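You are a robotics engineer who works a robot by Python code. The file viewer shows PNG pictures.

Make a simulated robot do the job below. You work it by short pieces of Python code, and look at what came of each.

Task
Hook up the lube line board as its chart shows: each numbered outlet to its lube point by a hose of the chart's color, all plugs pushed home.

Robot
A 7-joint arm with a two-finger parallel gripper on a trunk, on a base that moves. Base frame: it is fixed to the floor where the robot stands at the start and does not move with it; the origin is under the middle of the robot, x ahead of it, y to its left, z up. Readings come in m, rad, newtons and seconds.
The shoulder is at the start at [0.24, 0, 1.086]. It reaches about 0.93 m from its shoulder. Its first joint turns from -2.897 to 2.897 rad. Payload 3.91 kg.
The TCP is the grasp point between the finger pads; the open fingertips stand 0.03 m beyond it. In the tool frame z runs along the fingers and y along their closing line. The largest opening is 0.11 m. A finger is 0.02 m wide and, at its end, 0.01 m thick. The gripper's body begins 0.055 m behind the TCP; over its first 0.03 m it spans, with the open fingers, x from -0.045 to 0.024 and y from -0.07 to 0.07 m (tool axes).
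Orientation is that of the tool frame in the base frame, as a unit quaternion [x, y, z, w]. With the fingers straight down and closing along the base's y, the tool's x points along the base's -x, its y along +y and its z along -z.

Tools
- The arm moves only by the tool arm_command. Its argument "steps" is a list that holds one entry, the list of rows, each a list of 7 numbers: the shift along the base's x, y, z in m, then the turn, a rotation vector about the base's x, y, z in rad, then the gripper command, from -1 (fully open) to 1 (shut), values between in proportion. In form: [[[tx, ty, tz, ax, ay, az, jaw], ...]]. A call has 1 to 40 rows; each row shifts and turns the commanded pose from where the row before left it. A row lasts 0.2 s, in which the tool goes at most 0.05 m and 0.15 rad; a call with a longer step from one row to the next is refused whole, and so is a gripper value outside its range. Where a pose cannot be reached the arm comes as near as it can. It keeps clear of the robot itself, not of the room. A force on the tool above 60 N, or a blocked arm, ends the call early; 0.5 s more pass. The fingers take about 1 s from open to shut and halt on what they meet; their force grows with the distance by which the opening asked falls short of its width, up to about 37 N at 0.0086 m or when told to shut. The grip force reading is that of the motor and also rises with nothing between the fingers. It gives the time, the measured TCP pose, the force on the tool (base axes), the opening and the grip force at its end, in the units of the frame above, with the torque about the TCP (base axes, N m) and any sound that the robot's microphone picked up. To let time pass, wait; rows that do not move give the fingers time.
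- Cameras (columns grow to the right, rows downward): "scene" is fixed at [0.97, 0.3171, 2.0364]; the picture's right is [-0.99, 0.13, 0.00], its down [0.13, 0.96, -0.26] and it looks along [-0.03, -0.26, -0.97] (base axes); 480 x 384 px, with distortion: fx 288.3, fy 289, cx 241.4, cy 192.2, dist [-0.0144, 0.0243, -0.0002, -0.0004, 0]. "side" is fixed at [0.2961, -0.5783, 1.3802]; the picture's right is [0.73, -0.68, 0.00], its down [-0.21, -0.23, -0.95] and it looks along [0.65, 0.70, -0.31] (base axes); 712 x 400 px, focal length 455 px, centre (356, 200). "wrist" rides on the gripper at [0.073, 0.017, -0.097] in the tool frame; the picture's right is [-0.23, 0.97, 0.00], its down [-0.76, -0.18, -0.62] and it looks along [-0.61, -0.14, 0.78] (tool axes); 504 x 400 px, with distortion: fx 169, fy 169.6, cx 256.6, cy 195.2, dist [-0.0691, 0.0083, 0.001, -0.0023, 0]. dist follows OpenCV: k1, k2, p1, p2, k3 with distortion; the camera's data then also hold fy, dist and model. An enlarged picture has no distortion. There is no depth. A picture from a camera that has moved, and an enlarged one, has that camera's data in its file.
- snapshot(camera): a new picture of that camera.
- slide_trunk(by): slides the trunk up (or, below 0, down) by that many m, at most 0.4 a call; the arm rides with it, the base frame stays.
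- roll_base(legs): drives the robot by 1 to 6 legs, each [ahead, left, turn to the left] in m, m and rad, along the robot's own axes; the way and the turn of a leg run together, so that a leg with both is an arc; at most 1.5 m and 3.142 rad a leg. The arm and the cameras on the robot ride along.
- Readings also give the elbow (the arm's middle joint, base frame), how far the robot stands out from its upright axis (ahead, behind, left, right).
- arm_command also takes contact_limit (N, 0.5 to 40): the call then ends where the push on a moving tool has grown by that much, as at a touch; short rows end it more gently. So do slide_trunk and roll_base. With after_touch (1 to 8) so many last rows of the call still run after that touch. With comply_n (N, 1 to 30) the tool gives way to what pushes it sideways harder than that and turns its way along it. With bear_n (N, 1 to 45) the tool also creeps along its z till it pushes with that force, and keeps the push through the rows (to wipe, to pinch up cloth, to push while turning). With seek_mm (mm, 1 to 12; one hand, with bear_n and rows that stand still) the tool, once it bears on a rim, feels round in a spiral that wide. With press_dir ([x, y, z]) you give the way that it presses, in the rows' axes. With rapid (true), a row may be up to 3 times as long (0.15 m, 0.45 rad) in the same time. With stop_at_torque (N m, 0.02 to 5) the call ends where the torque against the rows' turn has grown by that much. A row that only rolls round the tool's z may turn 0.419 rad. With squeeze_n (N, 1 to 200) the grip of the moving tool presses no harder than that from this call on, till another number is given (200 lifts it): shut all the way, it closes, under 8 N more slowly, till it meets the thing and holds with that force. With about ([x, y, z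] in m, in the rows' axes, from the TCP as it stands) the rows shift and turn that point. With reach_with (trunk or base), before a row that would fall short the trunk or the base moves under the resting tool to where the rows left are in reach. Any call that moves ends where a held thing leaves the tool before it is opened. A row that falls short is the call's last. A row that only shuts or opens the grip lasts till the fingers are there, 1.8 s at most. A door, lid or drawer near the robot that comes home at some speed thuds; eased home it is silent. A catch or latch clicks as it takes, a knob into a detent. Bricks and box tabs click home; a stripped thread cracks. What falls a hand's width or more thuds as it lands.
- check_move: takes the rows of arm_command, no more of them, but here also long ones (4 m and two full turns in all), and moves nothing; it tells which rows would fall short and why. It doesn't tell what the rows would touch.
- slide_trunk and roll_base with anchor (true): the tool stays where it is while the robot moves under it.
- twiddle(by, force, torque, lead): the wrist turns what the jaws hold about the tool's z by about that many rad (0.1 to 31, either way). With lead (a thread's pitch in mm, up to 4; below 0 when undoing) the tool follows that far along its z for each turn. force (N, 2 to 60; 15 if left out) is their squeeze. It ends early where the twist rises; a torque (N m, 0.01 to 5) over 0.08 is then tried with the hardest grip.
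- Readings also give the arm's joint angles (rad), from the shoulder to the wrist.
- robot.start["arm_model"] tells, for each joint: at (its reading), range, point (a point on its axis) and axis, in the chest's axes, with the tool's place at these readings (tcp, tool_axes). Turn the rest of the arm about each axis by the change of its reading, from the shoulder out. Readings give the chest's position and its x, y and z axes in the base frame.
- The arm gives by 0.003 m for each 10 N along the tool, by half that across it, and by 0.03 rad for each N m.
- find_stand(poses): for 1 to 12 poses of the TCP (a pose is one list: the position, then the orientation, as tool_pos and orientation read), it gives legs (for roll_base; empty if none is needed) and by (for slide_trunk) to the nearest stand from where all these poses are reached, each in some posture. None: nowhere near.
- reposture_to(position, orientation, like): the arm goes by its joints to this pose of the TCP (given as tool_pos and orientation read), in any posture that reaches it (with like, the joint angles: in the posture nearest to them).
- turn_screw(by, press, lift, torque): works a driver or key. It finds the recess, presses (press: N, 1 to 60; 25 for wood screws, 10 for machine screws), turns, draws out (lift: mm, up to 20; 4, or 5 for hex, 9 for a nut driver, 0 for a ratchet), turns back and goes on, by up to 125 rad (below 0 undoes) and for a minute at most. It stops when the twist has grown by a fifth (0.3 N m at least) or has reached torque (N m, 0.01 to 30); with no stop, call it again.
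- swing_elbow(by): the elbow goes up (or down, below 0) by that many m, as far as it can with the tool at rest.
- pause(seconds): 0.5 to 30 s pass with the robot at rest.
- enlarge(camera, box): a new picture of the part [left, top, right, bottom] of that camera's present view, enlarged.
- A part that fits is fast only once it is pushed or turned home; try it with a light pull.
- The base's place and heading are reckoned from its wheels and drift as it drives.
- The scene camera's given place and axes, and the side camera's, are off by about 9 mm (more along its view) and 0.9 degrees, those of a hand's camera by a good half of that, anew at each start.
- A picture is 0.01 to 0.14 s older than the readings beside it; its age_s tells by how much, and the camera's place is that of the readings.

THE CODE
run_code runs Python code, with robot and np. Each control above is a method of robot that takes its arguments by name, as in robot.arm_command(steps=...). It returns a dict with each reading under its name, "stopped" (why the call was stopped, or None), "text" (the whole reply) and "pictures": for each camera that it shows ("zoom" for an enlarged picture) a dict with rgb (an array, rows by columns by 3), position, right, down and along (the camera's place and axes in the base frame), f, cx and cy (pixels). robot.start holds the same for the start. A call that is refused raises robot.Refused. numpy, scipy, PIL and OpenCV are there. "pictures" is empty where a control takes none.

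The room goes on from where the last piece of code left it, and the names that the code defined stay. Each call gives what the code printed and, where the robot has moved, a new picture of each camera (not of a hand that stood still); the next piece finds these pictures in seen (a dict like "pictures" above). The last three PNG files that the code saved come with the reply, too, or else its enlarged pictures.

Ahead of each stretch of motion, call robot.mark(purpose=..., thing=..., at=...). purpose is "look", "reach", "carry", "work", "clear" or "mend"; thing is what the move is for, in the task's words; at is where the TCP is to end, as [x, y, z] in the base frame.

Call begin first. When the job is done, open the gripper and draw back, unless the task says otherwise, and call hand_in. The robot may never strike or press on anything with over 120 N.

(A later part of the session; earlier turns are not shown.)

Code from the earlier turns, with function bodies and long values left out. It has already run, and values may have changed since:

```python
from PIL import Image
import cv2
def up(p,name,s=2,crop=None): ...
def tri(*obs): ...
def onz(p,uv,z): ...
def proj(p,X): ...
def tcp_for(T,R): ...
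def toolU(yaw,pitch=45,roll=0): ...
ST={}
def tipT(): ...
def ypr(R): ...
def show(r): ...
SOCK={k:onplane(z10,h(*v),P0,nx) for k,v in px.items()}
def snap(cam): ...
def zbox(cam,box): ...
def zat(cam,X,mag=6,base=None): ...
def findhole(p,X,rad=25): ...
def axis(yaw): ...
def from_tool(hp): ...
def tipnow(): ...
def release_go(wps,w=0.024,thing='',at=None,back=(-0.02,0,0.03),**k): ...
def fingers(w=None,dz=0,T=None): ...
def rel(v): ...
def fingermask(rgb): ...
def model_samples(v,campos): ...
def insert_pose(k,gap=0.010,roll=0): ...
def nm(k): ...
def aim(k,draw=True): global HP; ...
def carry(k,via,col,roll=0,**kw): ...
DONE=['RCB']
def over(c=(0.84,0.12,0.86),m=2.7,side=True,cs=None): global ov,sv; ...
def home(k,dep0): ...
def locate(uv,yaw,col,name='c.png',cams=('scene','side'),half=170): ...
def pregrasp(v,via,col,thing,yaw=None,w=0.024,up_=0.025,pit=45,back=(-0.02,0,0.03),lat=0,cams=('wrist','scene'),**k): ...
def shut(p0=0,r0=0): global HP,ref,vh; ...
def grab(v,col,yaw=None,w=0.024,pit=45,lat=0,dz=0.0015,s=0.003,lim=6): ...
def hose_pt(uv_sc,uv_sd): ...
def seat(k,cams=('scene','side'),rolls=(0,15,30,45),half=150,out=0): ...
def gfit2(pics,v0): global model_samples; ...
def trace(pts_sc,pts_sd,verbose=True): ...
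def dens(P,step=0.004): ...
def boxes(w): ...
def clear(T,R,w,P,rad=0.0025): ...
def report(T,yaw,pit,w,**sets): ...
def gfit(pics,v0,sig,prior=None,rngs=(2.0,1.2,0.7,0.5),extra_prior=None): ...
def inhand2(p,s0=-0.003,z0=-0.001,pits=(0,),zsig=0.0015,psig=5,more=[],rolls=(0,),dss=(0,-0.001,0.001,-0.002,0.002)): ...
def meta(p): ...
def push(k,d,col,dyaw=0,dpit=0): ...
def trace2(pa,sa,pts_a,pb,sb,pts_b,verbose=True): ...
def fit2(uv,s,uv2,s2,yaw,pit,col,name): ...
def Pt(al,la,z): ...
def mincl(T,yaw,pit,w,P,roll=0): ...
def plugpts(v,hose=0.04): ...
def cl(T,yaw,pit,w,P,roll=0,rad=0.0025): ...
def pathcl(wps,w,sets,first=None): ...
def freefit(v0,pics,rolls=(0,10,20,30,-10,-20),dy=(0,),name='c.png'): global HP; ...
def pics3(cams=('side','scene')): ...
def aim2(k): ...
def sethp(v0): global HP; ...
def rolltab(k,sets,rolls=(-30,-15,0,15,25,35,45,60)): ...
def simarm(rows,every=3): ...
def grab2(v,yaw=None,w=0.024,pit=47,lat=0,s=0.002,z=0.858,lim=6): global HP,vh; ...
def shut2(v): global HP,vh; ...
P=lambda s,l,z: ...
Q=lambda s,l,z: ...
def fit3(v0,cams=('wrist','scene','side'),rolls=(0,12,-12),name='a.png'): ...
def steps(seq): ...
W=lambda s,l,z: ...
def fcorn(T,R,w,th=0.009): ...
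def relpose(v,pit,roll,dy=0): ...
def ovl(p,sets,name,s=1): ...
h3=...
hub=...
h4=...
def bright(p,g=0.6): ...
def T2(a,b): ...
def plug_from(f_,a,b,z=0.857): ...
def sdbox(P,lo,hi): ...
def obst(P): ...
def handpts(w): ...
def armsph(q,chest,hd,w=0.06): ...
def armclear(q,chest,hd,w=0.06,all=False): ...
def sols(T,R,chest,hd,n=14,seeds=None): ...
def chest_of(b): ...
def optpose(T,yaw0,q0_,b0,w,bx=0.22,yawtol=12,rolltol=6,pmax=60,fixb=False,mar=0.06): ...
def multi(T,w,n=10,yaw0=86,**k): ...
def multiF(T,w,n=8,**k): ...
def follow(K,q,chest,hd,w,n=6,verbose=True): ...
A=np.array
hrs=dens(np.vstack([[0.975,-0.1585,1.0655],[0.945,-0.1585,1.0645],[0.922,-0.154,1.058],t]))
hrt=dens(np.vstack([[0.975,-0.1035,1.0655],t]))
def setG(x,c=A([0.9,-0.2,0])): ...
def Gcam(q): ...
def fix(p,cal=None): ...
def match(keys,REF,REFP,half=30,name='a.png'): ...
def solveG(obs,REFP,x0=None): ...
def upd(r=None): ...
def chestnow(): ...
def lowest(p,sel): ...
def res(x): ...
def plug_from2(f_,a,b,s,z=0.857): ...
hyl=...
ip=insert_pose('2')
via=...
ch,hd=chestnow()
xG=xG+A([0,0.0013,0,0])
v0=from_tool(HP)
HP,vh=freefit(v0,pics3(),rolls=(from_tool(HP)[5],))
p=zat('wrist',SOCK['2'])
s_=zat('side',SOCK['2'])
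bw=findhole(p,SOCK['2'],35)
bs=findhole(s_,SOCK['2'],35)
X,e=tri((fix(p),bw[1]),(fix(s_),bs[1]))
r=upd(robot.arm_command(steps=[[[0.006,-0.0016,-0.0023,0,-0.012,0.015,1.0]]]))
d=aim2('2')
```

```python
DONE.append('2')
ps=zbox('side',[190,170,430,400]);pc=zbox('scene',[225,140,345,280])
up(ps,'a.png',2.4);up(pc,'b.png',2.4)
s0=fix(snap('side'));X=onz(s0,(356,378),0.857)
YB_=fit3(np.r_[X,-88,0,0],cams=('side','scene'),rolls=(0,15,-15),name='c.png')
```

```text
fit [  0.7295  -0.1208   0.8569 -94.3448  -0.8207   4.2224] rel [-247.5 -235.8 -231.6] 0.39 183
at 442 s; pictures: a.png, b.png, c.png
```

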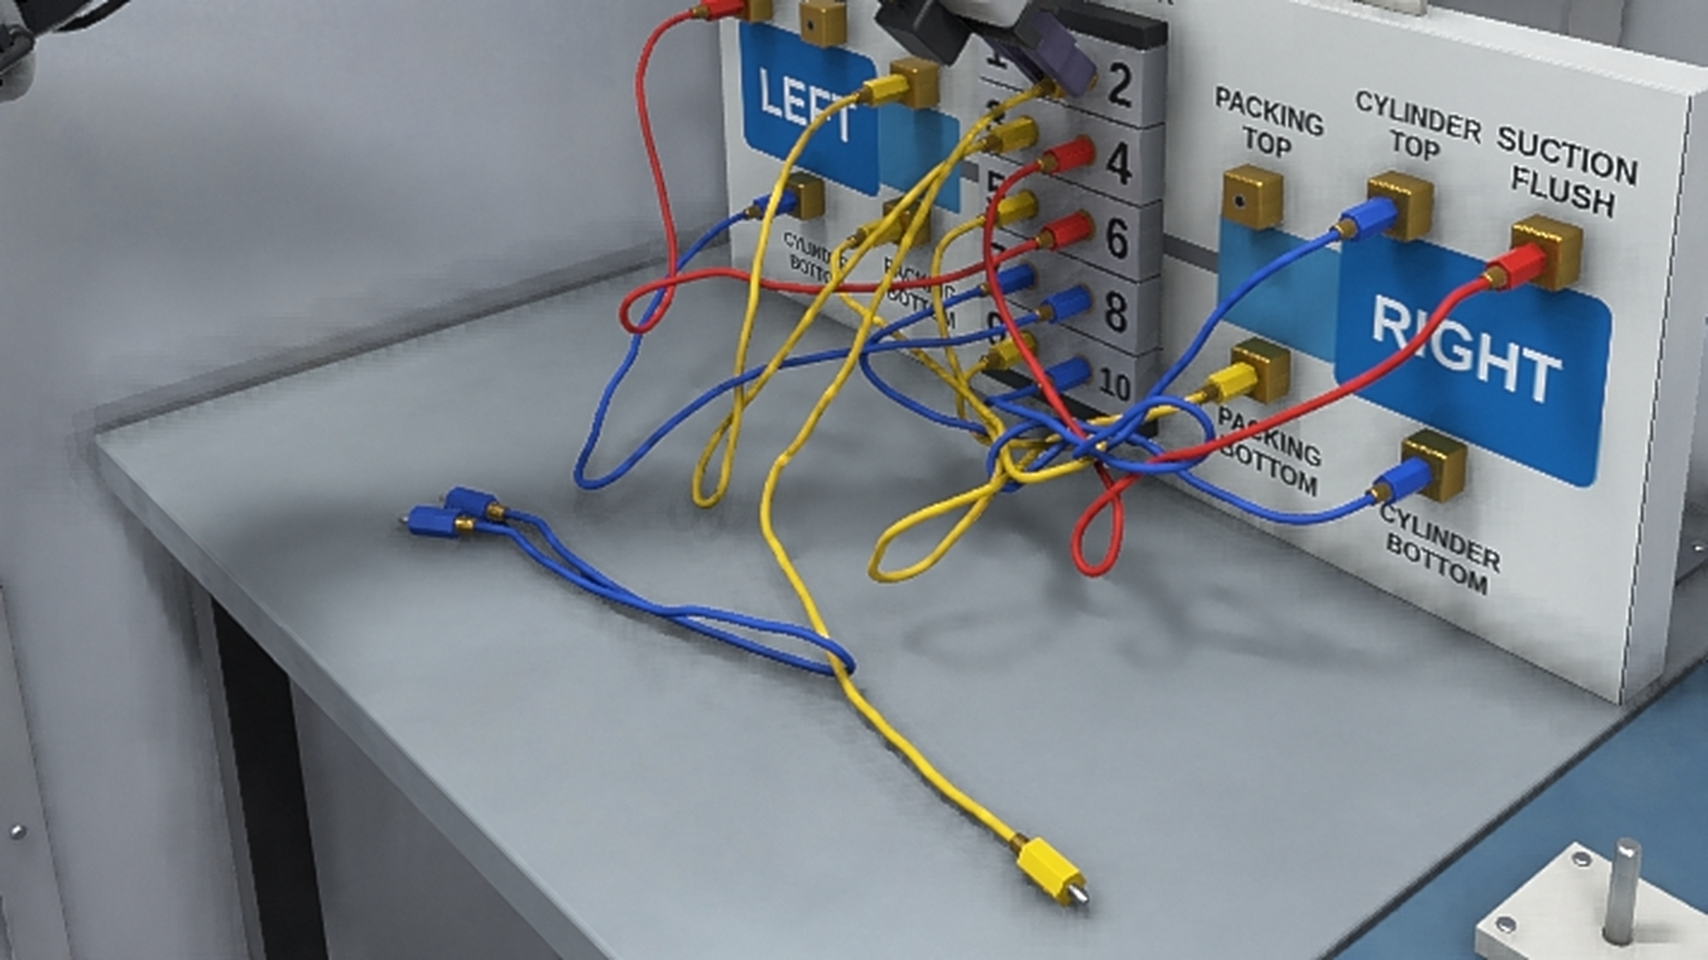

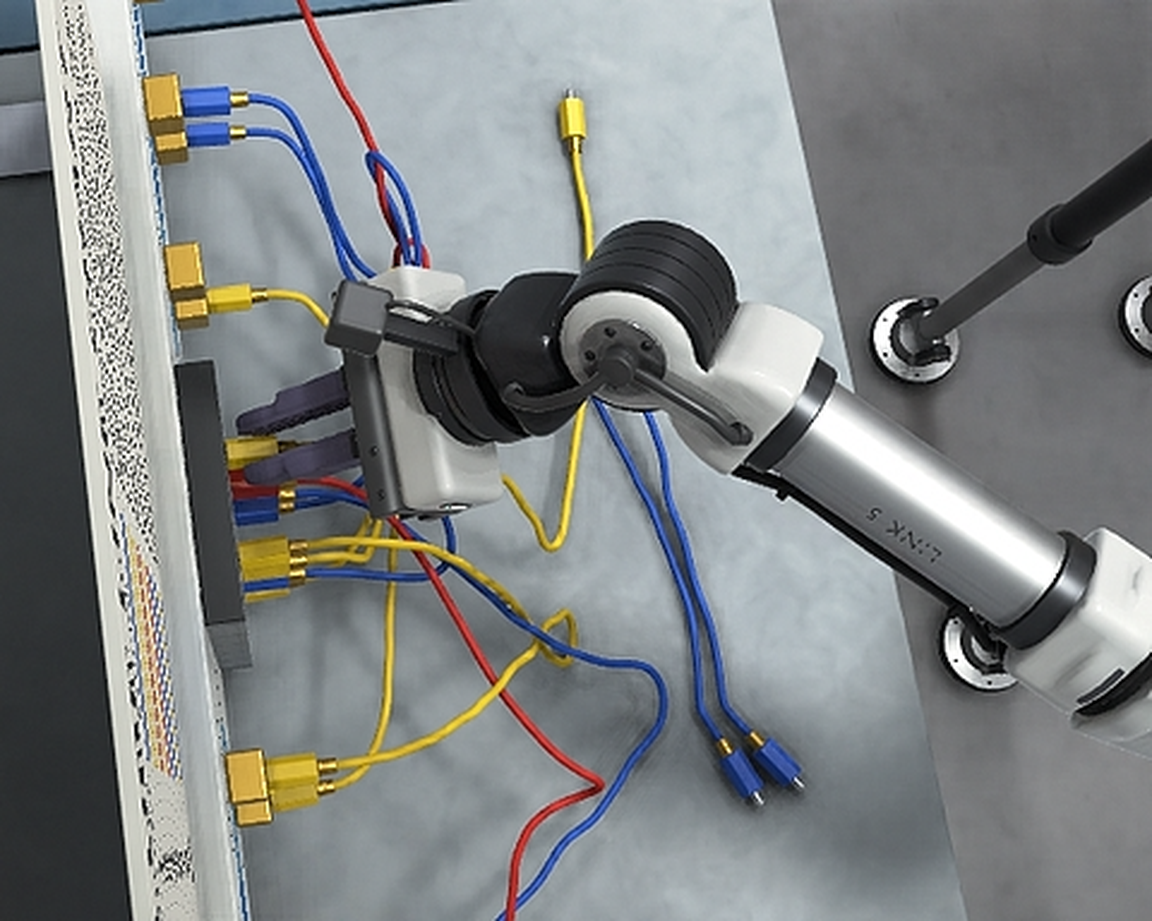

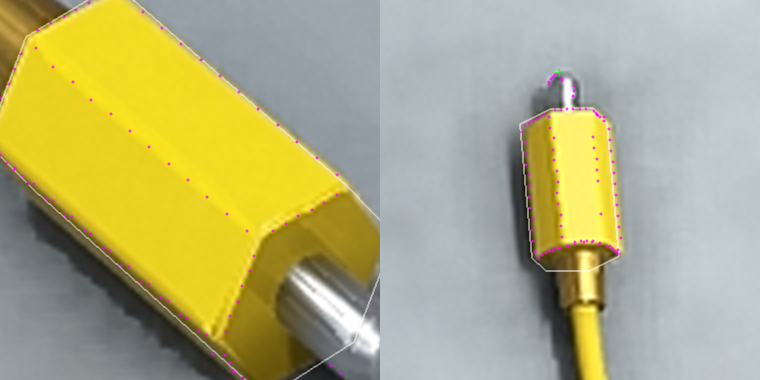

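```python
h2=dens(A([(0.95,0.1235,1.087),(0.91,0.125,1.075),(0.875,0.125,1.04),(0.84,0.13,0.985),(0.81,0.15,0.94),(0.79,0.165,0.905),(0.77,0.15,0.89),(0.755,0.09,0.875),(0.735,0.02,0.865)]))
yaw=-90;pit=43
T=np.r_[YB_[:2],0.858]+axis(yaw)*0.002;Rg=toolU(yaw,pit);Tp=T-Rg[:,2]*0.026
wps=[(A([0.86,0.06,1.11]),-18,45),(A([0.76,-0.05,1.0]),-65,44),(A([0.73,-0.094,0.905]),-88,43),(Tp,yaw,pit)]
pathcl(wps,0.026,dict(h2=h2[12:],h4=h4[:45],hyl=hyl,hrs=hrs,hub=hub),first=A([-0.02,0,0.03]))
r=release_go(wps,w=0.026,thing='yellow hose plug for RIGHT PACKING TOP',at=list(tcp_for(T,Rg)),ds=0.033,da=0.12)
YB_=fit3(YB_.copy(),cams=('wrist','side'),rolls=(0,),name='a.png');print('landed off',((tipT()-Tp)*1000).round(1))
v,im=seat('2');Image.fromarray(im).save('b.png')
```

```text
h2 36.1 tipL [ 0.906  0.1    1.116 -4.959 46.343  0.003]
h4 37.4 tipR [ 0.969  0.123  1.088  1.953 47.344  0.005]
hyl 28.7 bulge [  0.73   -0.105   0.877 -90.     43.      0.   ]
hrs 80.8 housing [  0.73   -0.105   0.877 -90.     43.      0.   ]
hub 48.7 wrist [  0.73   -0.105   0.877 -90.     43.      0.   ]
opened 0.0255
t 446.6 stop None | T [ 0.727  -0.1051  0.8738] ypr [-89.9  42.5   0.1] F [-0.5, 1.0, -0.5] M [-0.03, -0.03, 0.01] w 0.0255 gf 0.1
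   q [-1.114, 1.311, 1.552, 2.166, 1.368, 1.105, 0.625] elbow [0.5074, 0.3387, 0.9978] chest [0.2302, 0.0368, 1.0881] []
fit [  0.7306  -0.1204   0.8561 -93.2785  -0.1631  -0.9486] rel [ 15.3   3.6 -17.7] 0.84 131
landed off [-2.5 -0.  -3.2]
2 front-hole mm [-0.8 -0.4 -0.1] ypr [ 0.5  3.7 59. ] med 0.3 164
at 447 s; pictures: scene, wrist, side, a.png, b.png
```

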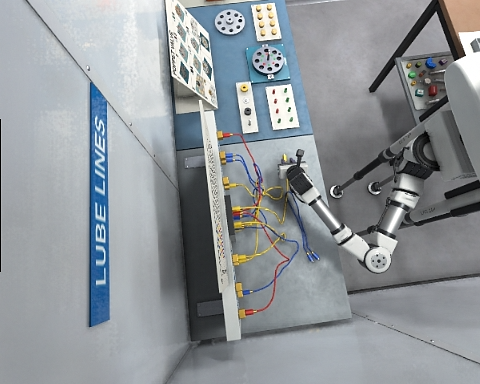

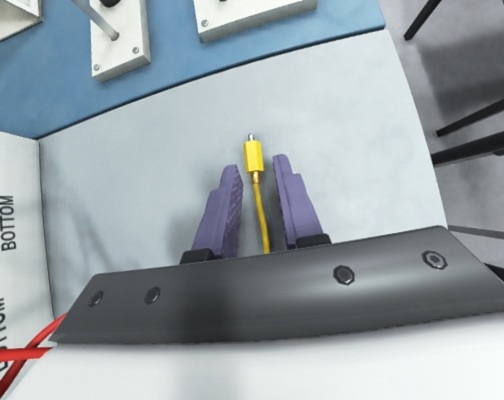

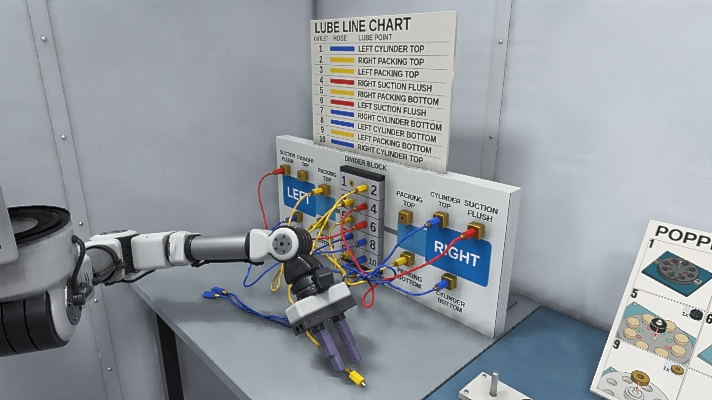

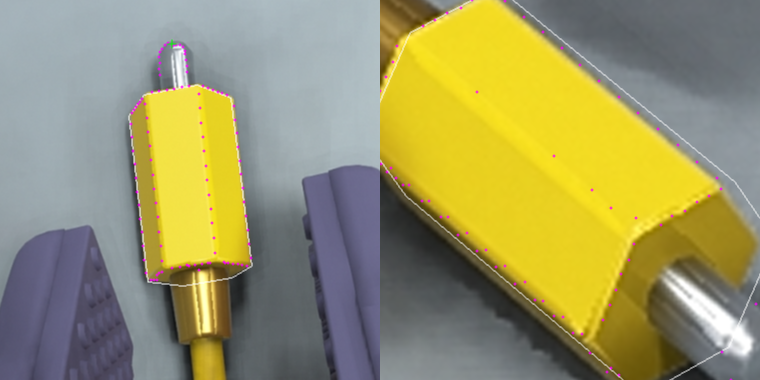

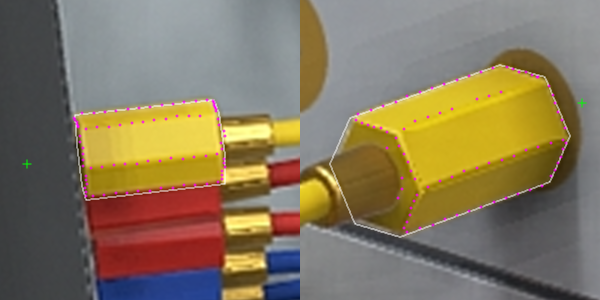

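```python
YB_[2]=0.857
ok=grab2(YB_,yaw=-92,w=0.026,pit=43,lat=-0.001,s=0.001,z=0.857);print(ok)
if ok:print(insert_pose('RPT'))
```

```text
t 447.9 stop None | T [ 0.7295 -0.1215  0.8569] ypr [-92.   43.2  -0. ] F [1.1, -0.2, 0.4] M [-0.02, -0.02, 0.03] w 0.0255 gf 0.0
   q [-1.068, 1.285, 1.581, 2.129, 1.382, 1.089, 0.661] elbow [0.5186, 0.3295, 0.985] chest [0.2302, 0.0368, 1.088] []
t 448.7 stop None | T [ 0.7295 -0.1214  0.8569] ypr [-92.   43.2   0. ] F [-0.1, 0.5, 0.1] M [-0.01, 0.02, 0.02] w 0.0145 gf 36.7
   q [-1.068, 1.285, 1.581, 2.129, 1.382, 1.089, 0.661] elbow [0.5186, 0.3295, 0.985] chest [0.2302, 0.0368, 1.088] []
fit [  0.7295  -0.1203   0.8564 -92.2371  -1.799   -0.7806] rel [-1.2 -0.  -0.5] med 0.62 158
True
(array([0.9497, 0.0112, 1.046 ]), np.float64(0.7698203443507956), np.float64(44.99422661482028), 0)
at 449 s; pictures: scene, wrist, side, c.png
```

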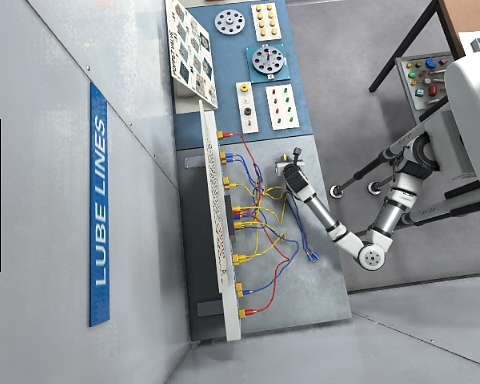

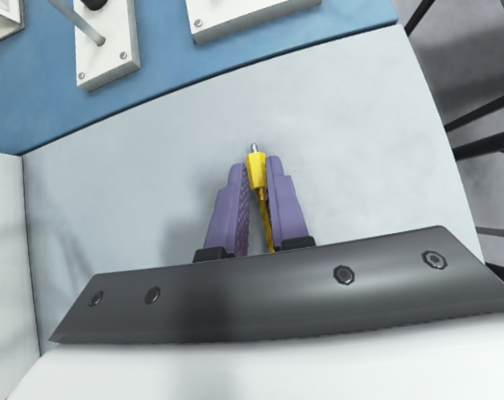

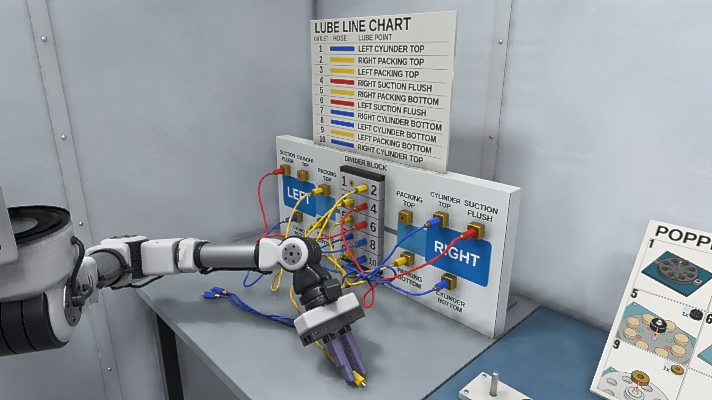

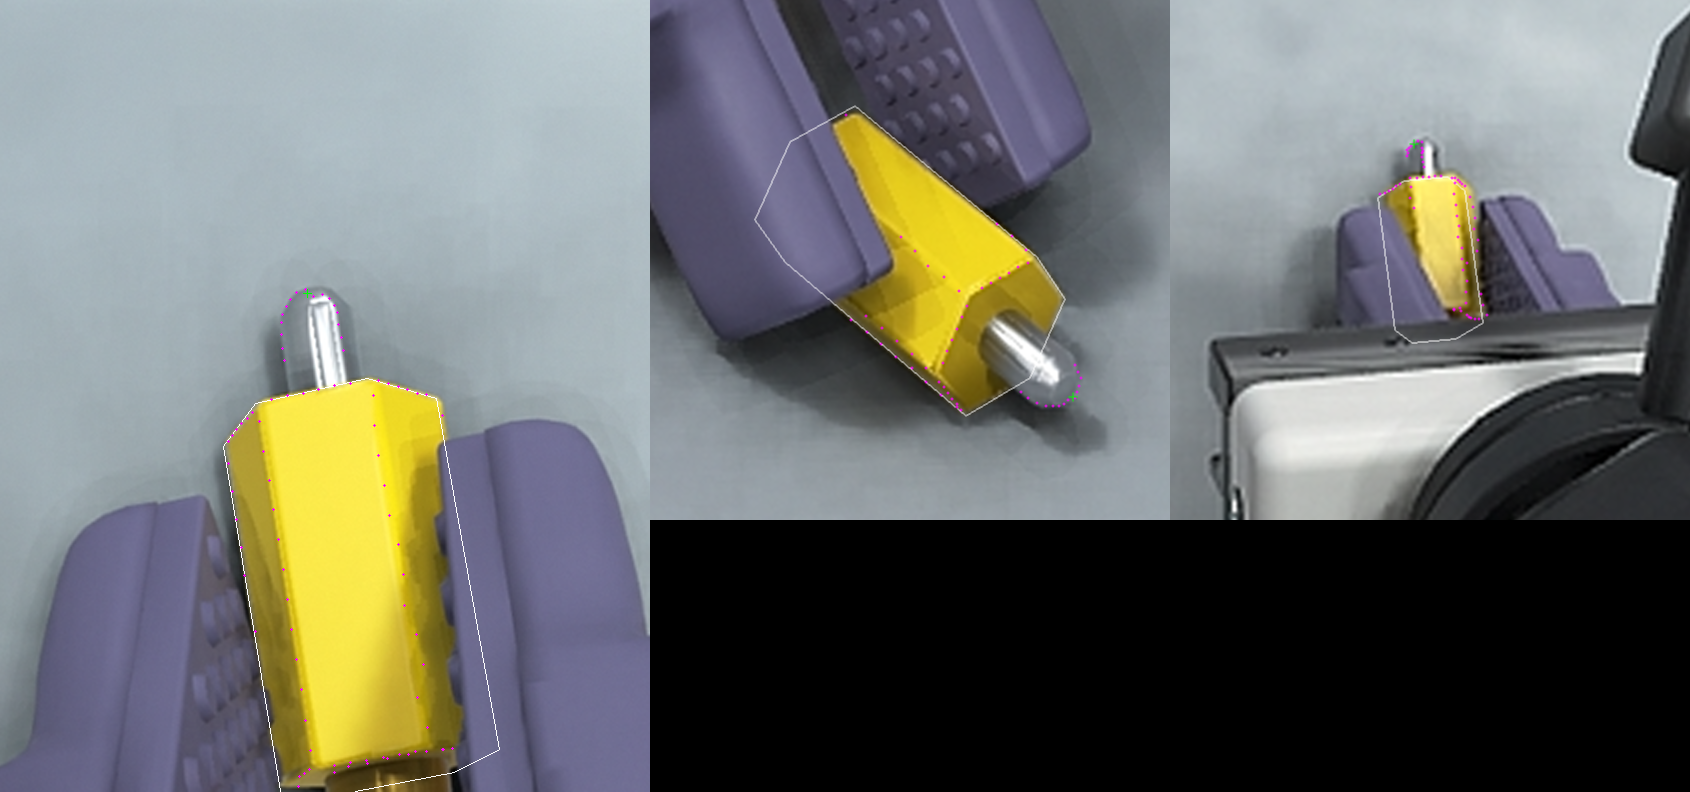

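```python
ip=insert_pose('RPT')
via=[(A([0.725,-0.108,0.90]),-86,43),(A([0.725,-0.06,0.985]),-55,44),(A([0.79,-0.005,1.05]),-14,45),(A([0.885,0.011,1.052]),ip[1],ip[2])]
pathcl(via+[ip],0.0146,dict(h2=h2[:45],h4=h4[:55],hyl=hyl,hrs=hrs,hrt=hrt))
d=carry('RPT',via,'yellow')
HP,vh=freefit(from_tool(HP),pics3(),rolls=(from_tool(HP)[5],));d=aim2('RPT');print('landed off',((tipT()-ip[0])*1000).round(1))
```

```text
h2 69.4 housing [ 0.95   0.011  1.046  0.77  44.994  0.   ]
h4 72.9 tipL [ 0.891  0.011  1.052  0.77  44.994  0.   ]
hyl 25.1 bulge [  0.73   -0.121   0.857 -91.967  43.195   0.001]
hrs 77.6 housing [  0.73   -0.121   0.857 -91.967  43.195   0.001]
hrt 37.8 tipR [ 0.92   0.011  1.05   0.77  44.994  0.   ]
t 453.0 stop None | T [0.9516 0.0114 1.0441] ypr [ 0.8 45.   0.1] F [0.2, -0.6, -0.2] M [0.03, -0.03, -0.01] w 0.0145 gf 36.9
   q [-0.908, 1.82, 1.424, 1.911, 1.981, 1.234, -1.126] elbow [0.5653, 0.2976, 1.1837] chest [0.2302, 0.0369, 1.0875] []
hole-tip mm [ 8.7 -0.3  1.9] by map [ 8.1 -0.1  1.9] plug ypr [ 0.5 -0.  -0.6]
fit [ 0.9499  0.011   1.0448 -0.359   1.0448 -0.8157] rel [-1.7 -0.3  0.7] med 0.52 141
hole-tip: wrist [9.1 0.3 0.4] map [8.6 0.6 0.2]
landed off [ 1.9  0.2 -1.9]
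at 453 s; pictures: scene, wrist, side, aim.png, c.png
```

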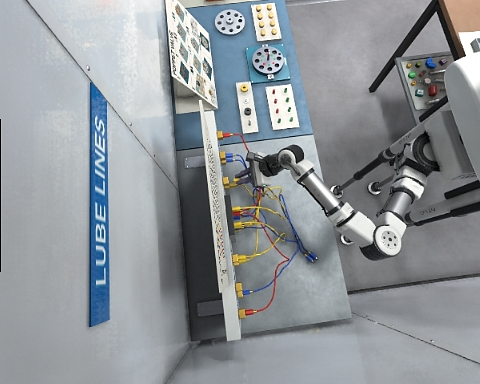

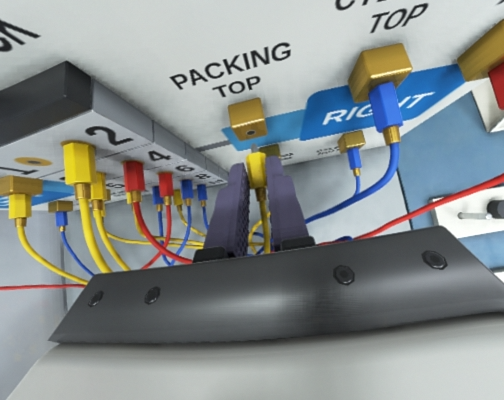

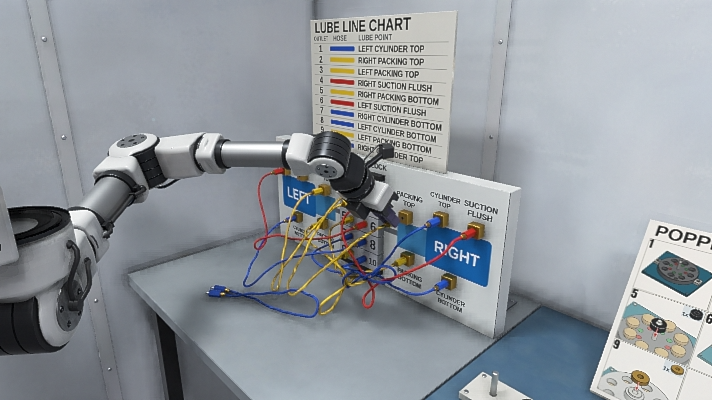

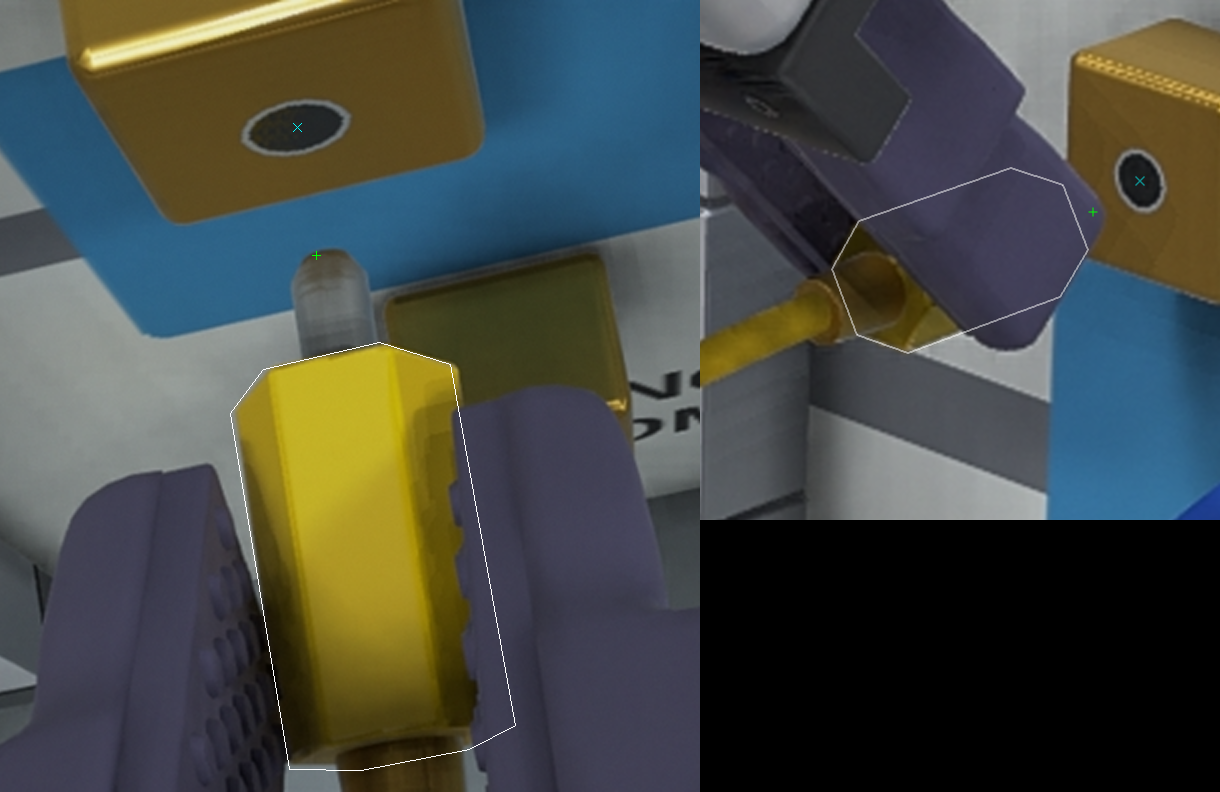

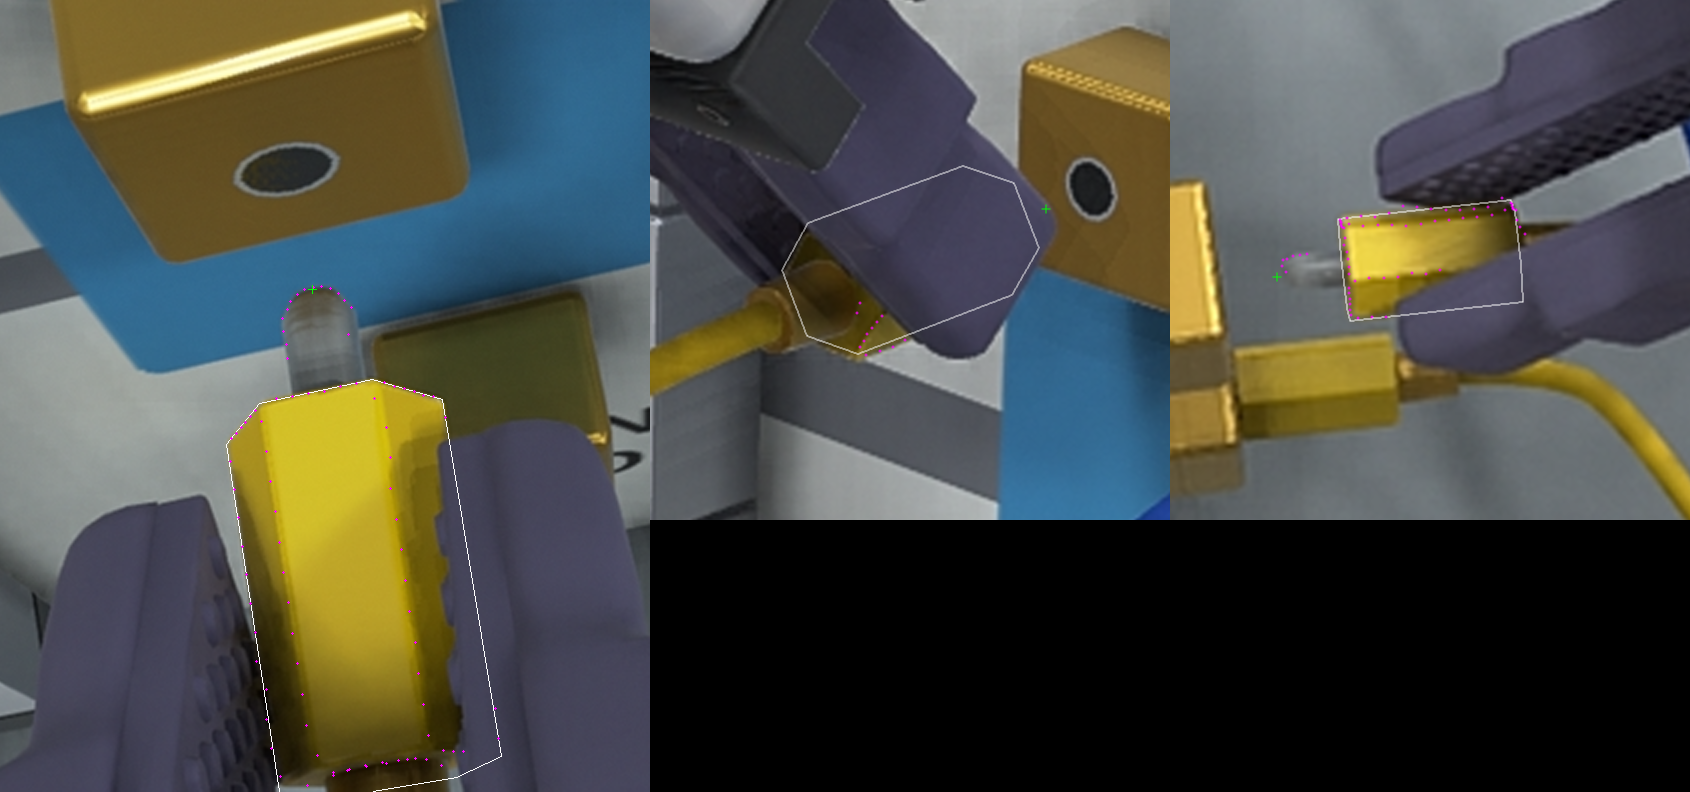

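```python
print(push('RPT',A([0.009,0.0004,0.0004]),'yellow',dyaw=0.5))
```

```text
t 454.2 stop None | T [0.964 0.012 1.046] ypr [ 1.2 44.6 -0. ] F [-4.9, -1.2, -1.5] M [0.01, 0.18, -0.04] w 0.0146 gf 36.8
   q [-0.88, 1.82, 1.429, 1.857, 1.969, 1.23, -1.101] elbow [0.5714, 0.2871, 1.1836] chest [0.2299, 0.0368, 1.0875] []
   depth 3.4
t 455.3 stop None | T [0.97   0.0118 1.0456] ypr [ 1.1 43.8 -0.2] F [-19.2, -0.1, -4.8] M [-0.01, 0.54, 0.0] w 0.0145 gf 36.6
   q [-0.862, 1.819, 1.433, 1.82, 1.951, 1.232, -1.079] elbow [0.5768, 0.2857, 1.1793] chest [0.2283, 0.0371, 1.0899] [('heard', 'snap')]
   >> heard: snap
   depth 9.5 snap True
t 456.2 stop None | T [0.9706 0.0119 1.0458] ypr [ 1.1 44.9 -0.1] F [1.9, -3.0, -3.0] M [-0.02, 0.08, -0.1] w 0.0145 gf 37.2
   q [-0.873, 1.817, 1.433, 1.841, 1.976, 1.223, -1.094] elbow [0.5744, 0.2882, 1.1826] chest [0.2311, 0.0375, 1.0882] []
   pull 1.9 depth 10.0
True
at 456 s; pictures: scene, wrist, side, in.png
```

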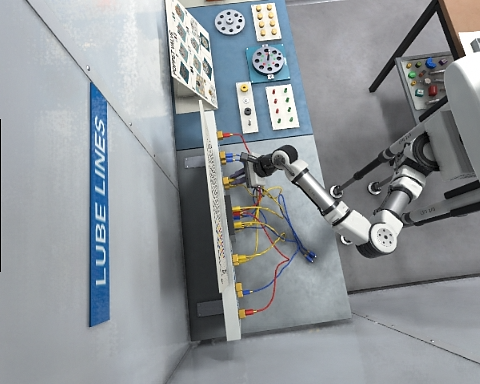

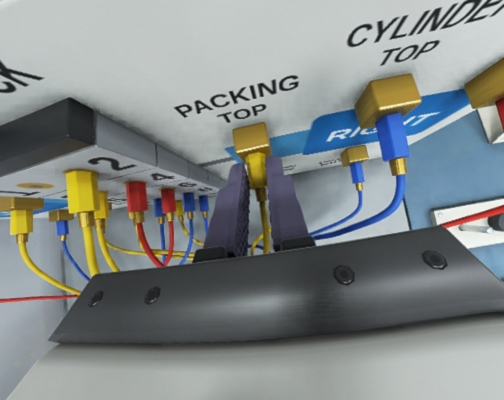

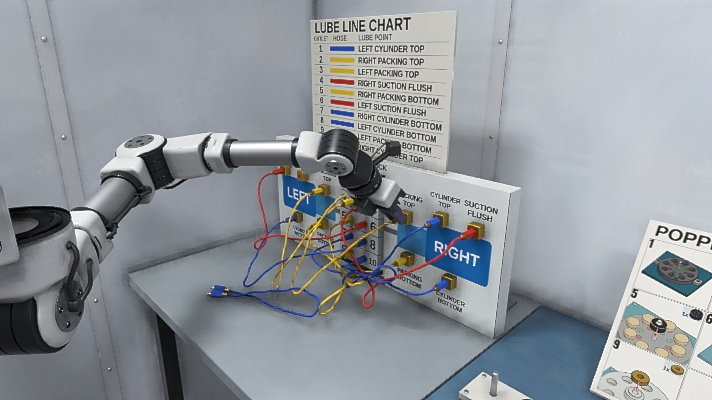

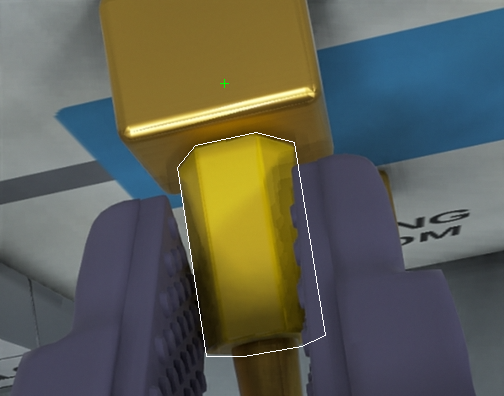

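```python
DONE.append('RPT')
ps=zbox('side',[185,190,385,340]);pc=zbox('scene',[235,175,345,285])
up(ps,'a.png',2.4);up(pc,'b.png',2.4)
X=A([0.685,0.295,0.857]);z1=zat('side',X);z2=zat('scene',X)
u=proj(fix(z2),X)[0];crop=cv2.resize(z2['rgb'][int(u[1])-80:int(u[1])+80,int(u[0])-100:int(u[0])+100],(1000,800),interpolation=cv2.INTER_CUBIC)
u1=proj(fix(z1),X)[0];crop1=cv2.resize(z1['rgb'][int(u1[1])-100:int(u1[1])+100,int(u1[0])-110:int(u1[0])+110],(880,800),interpolation=cv2.INTER_CUBIC)
Image.fromarray(np.hstack([crop,crop1])).save('c.png');print(u,u1)
```

```text
[239.3609 191.9567] [355.9489 200.0517]
at 456 s; pictures: a.png, b.png, c.png
```

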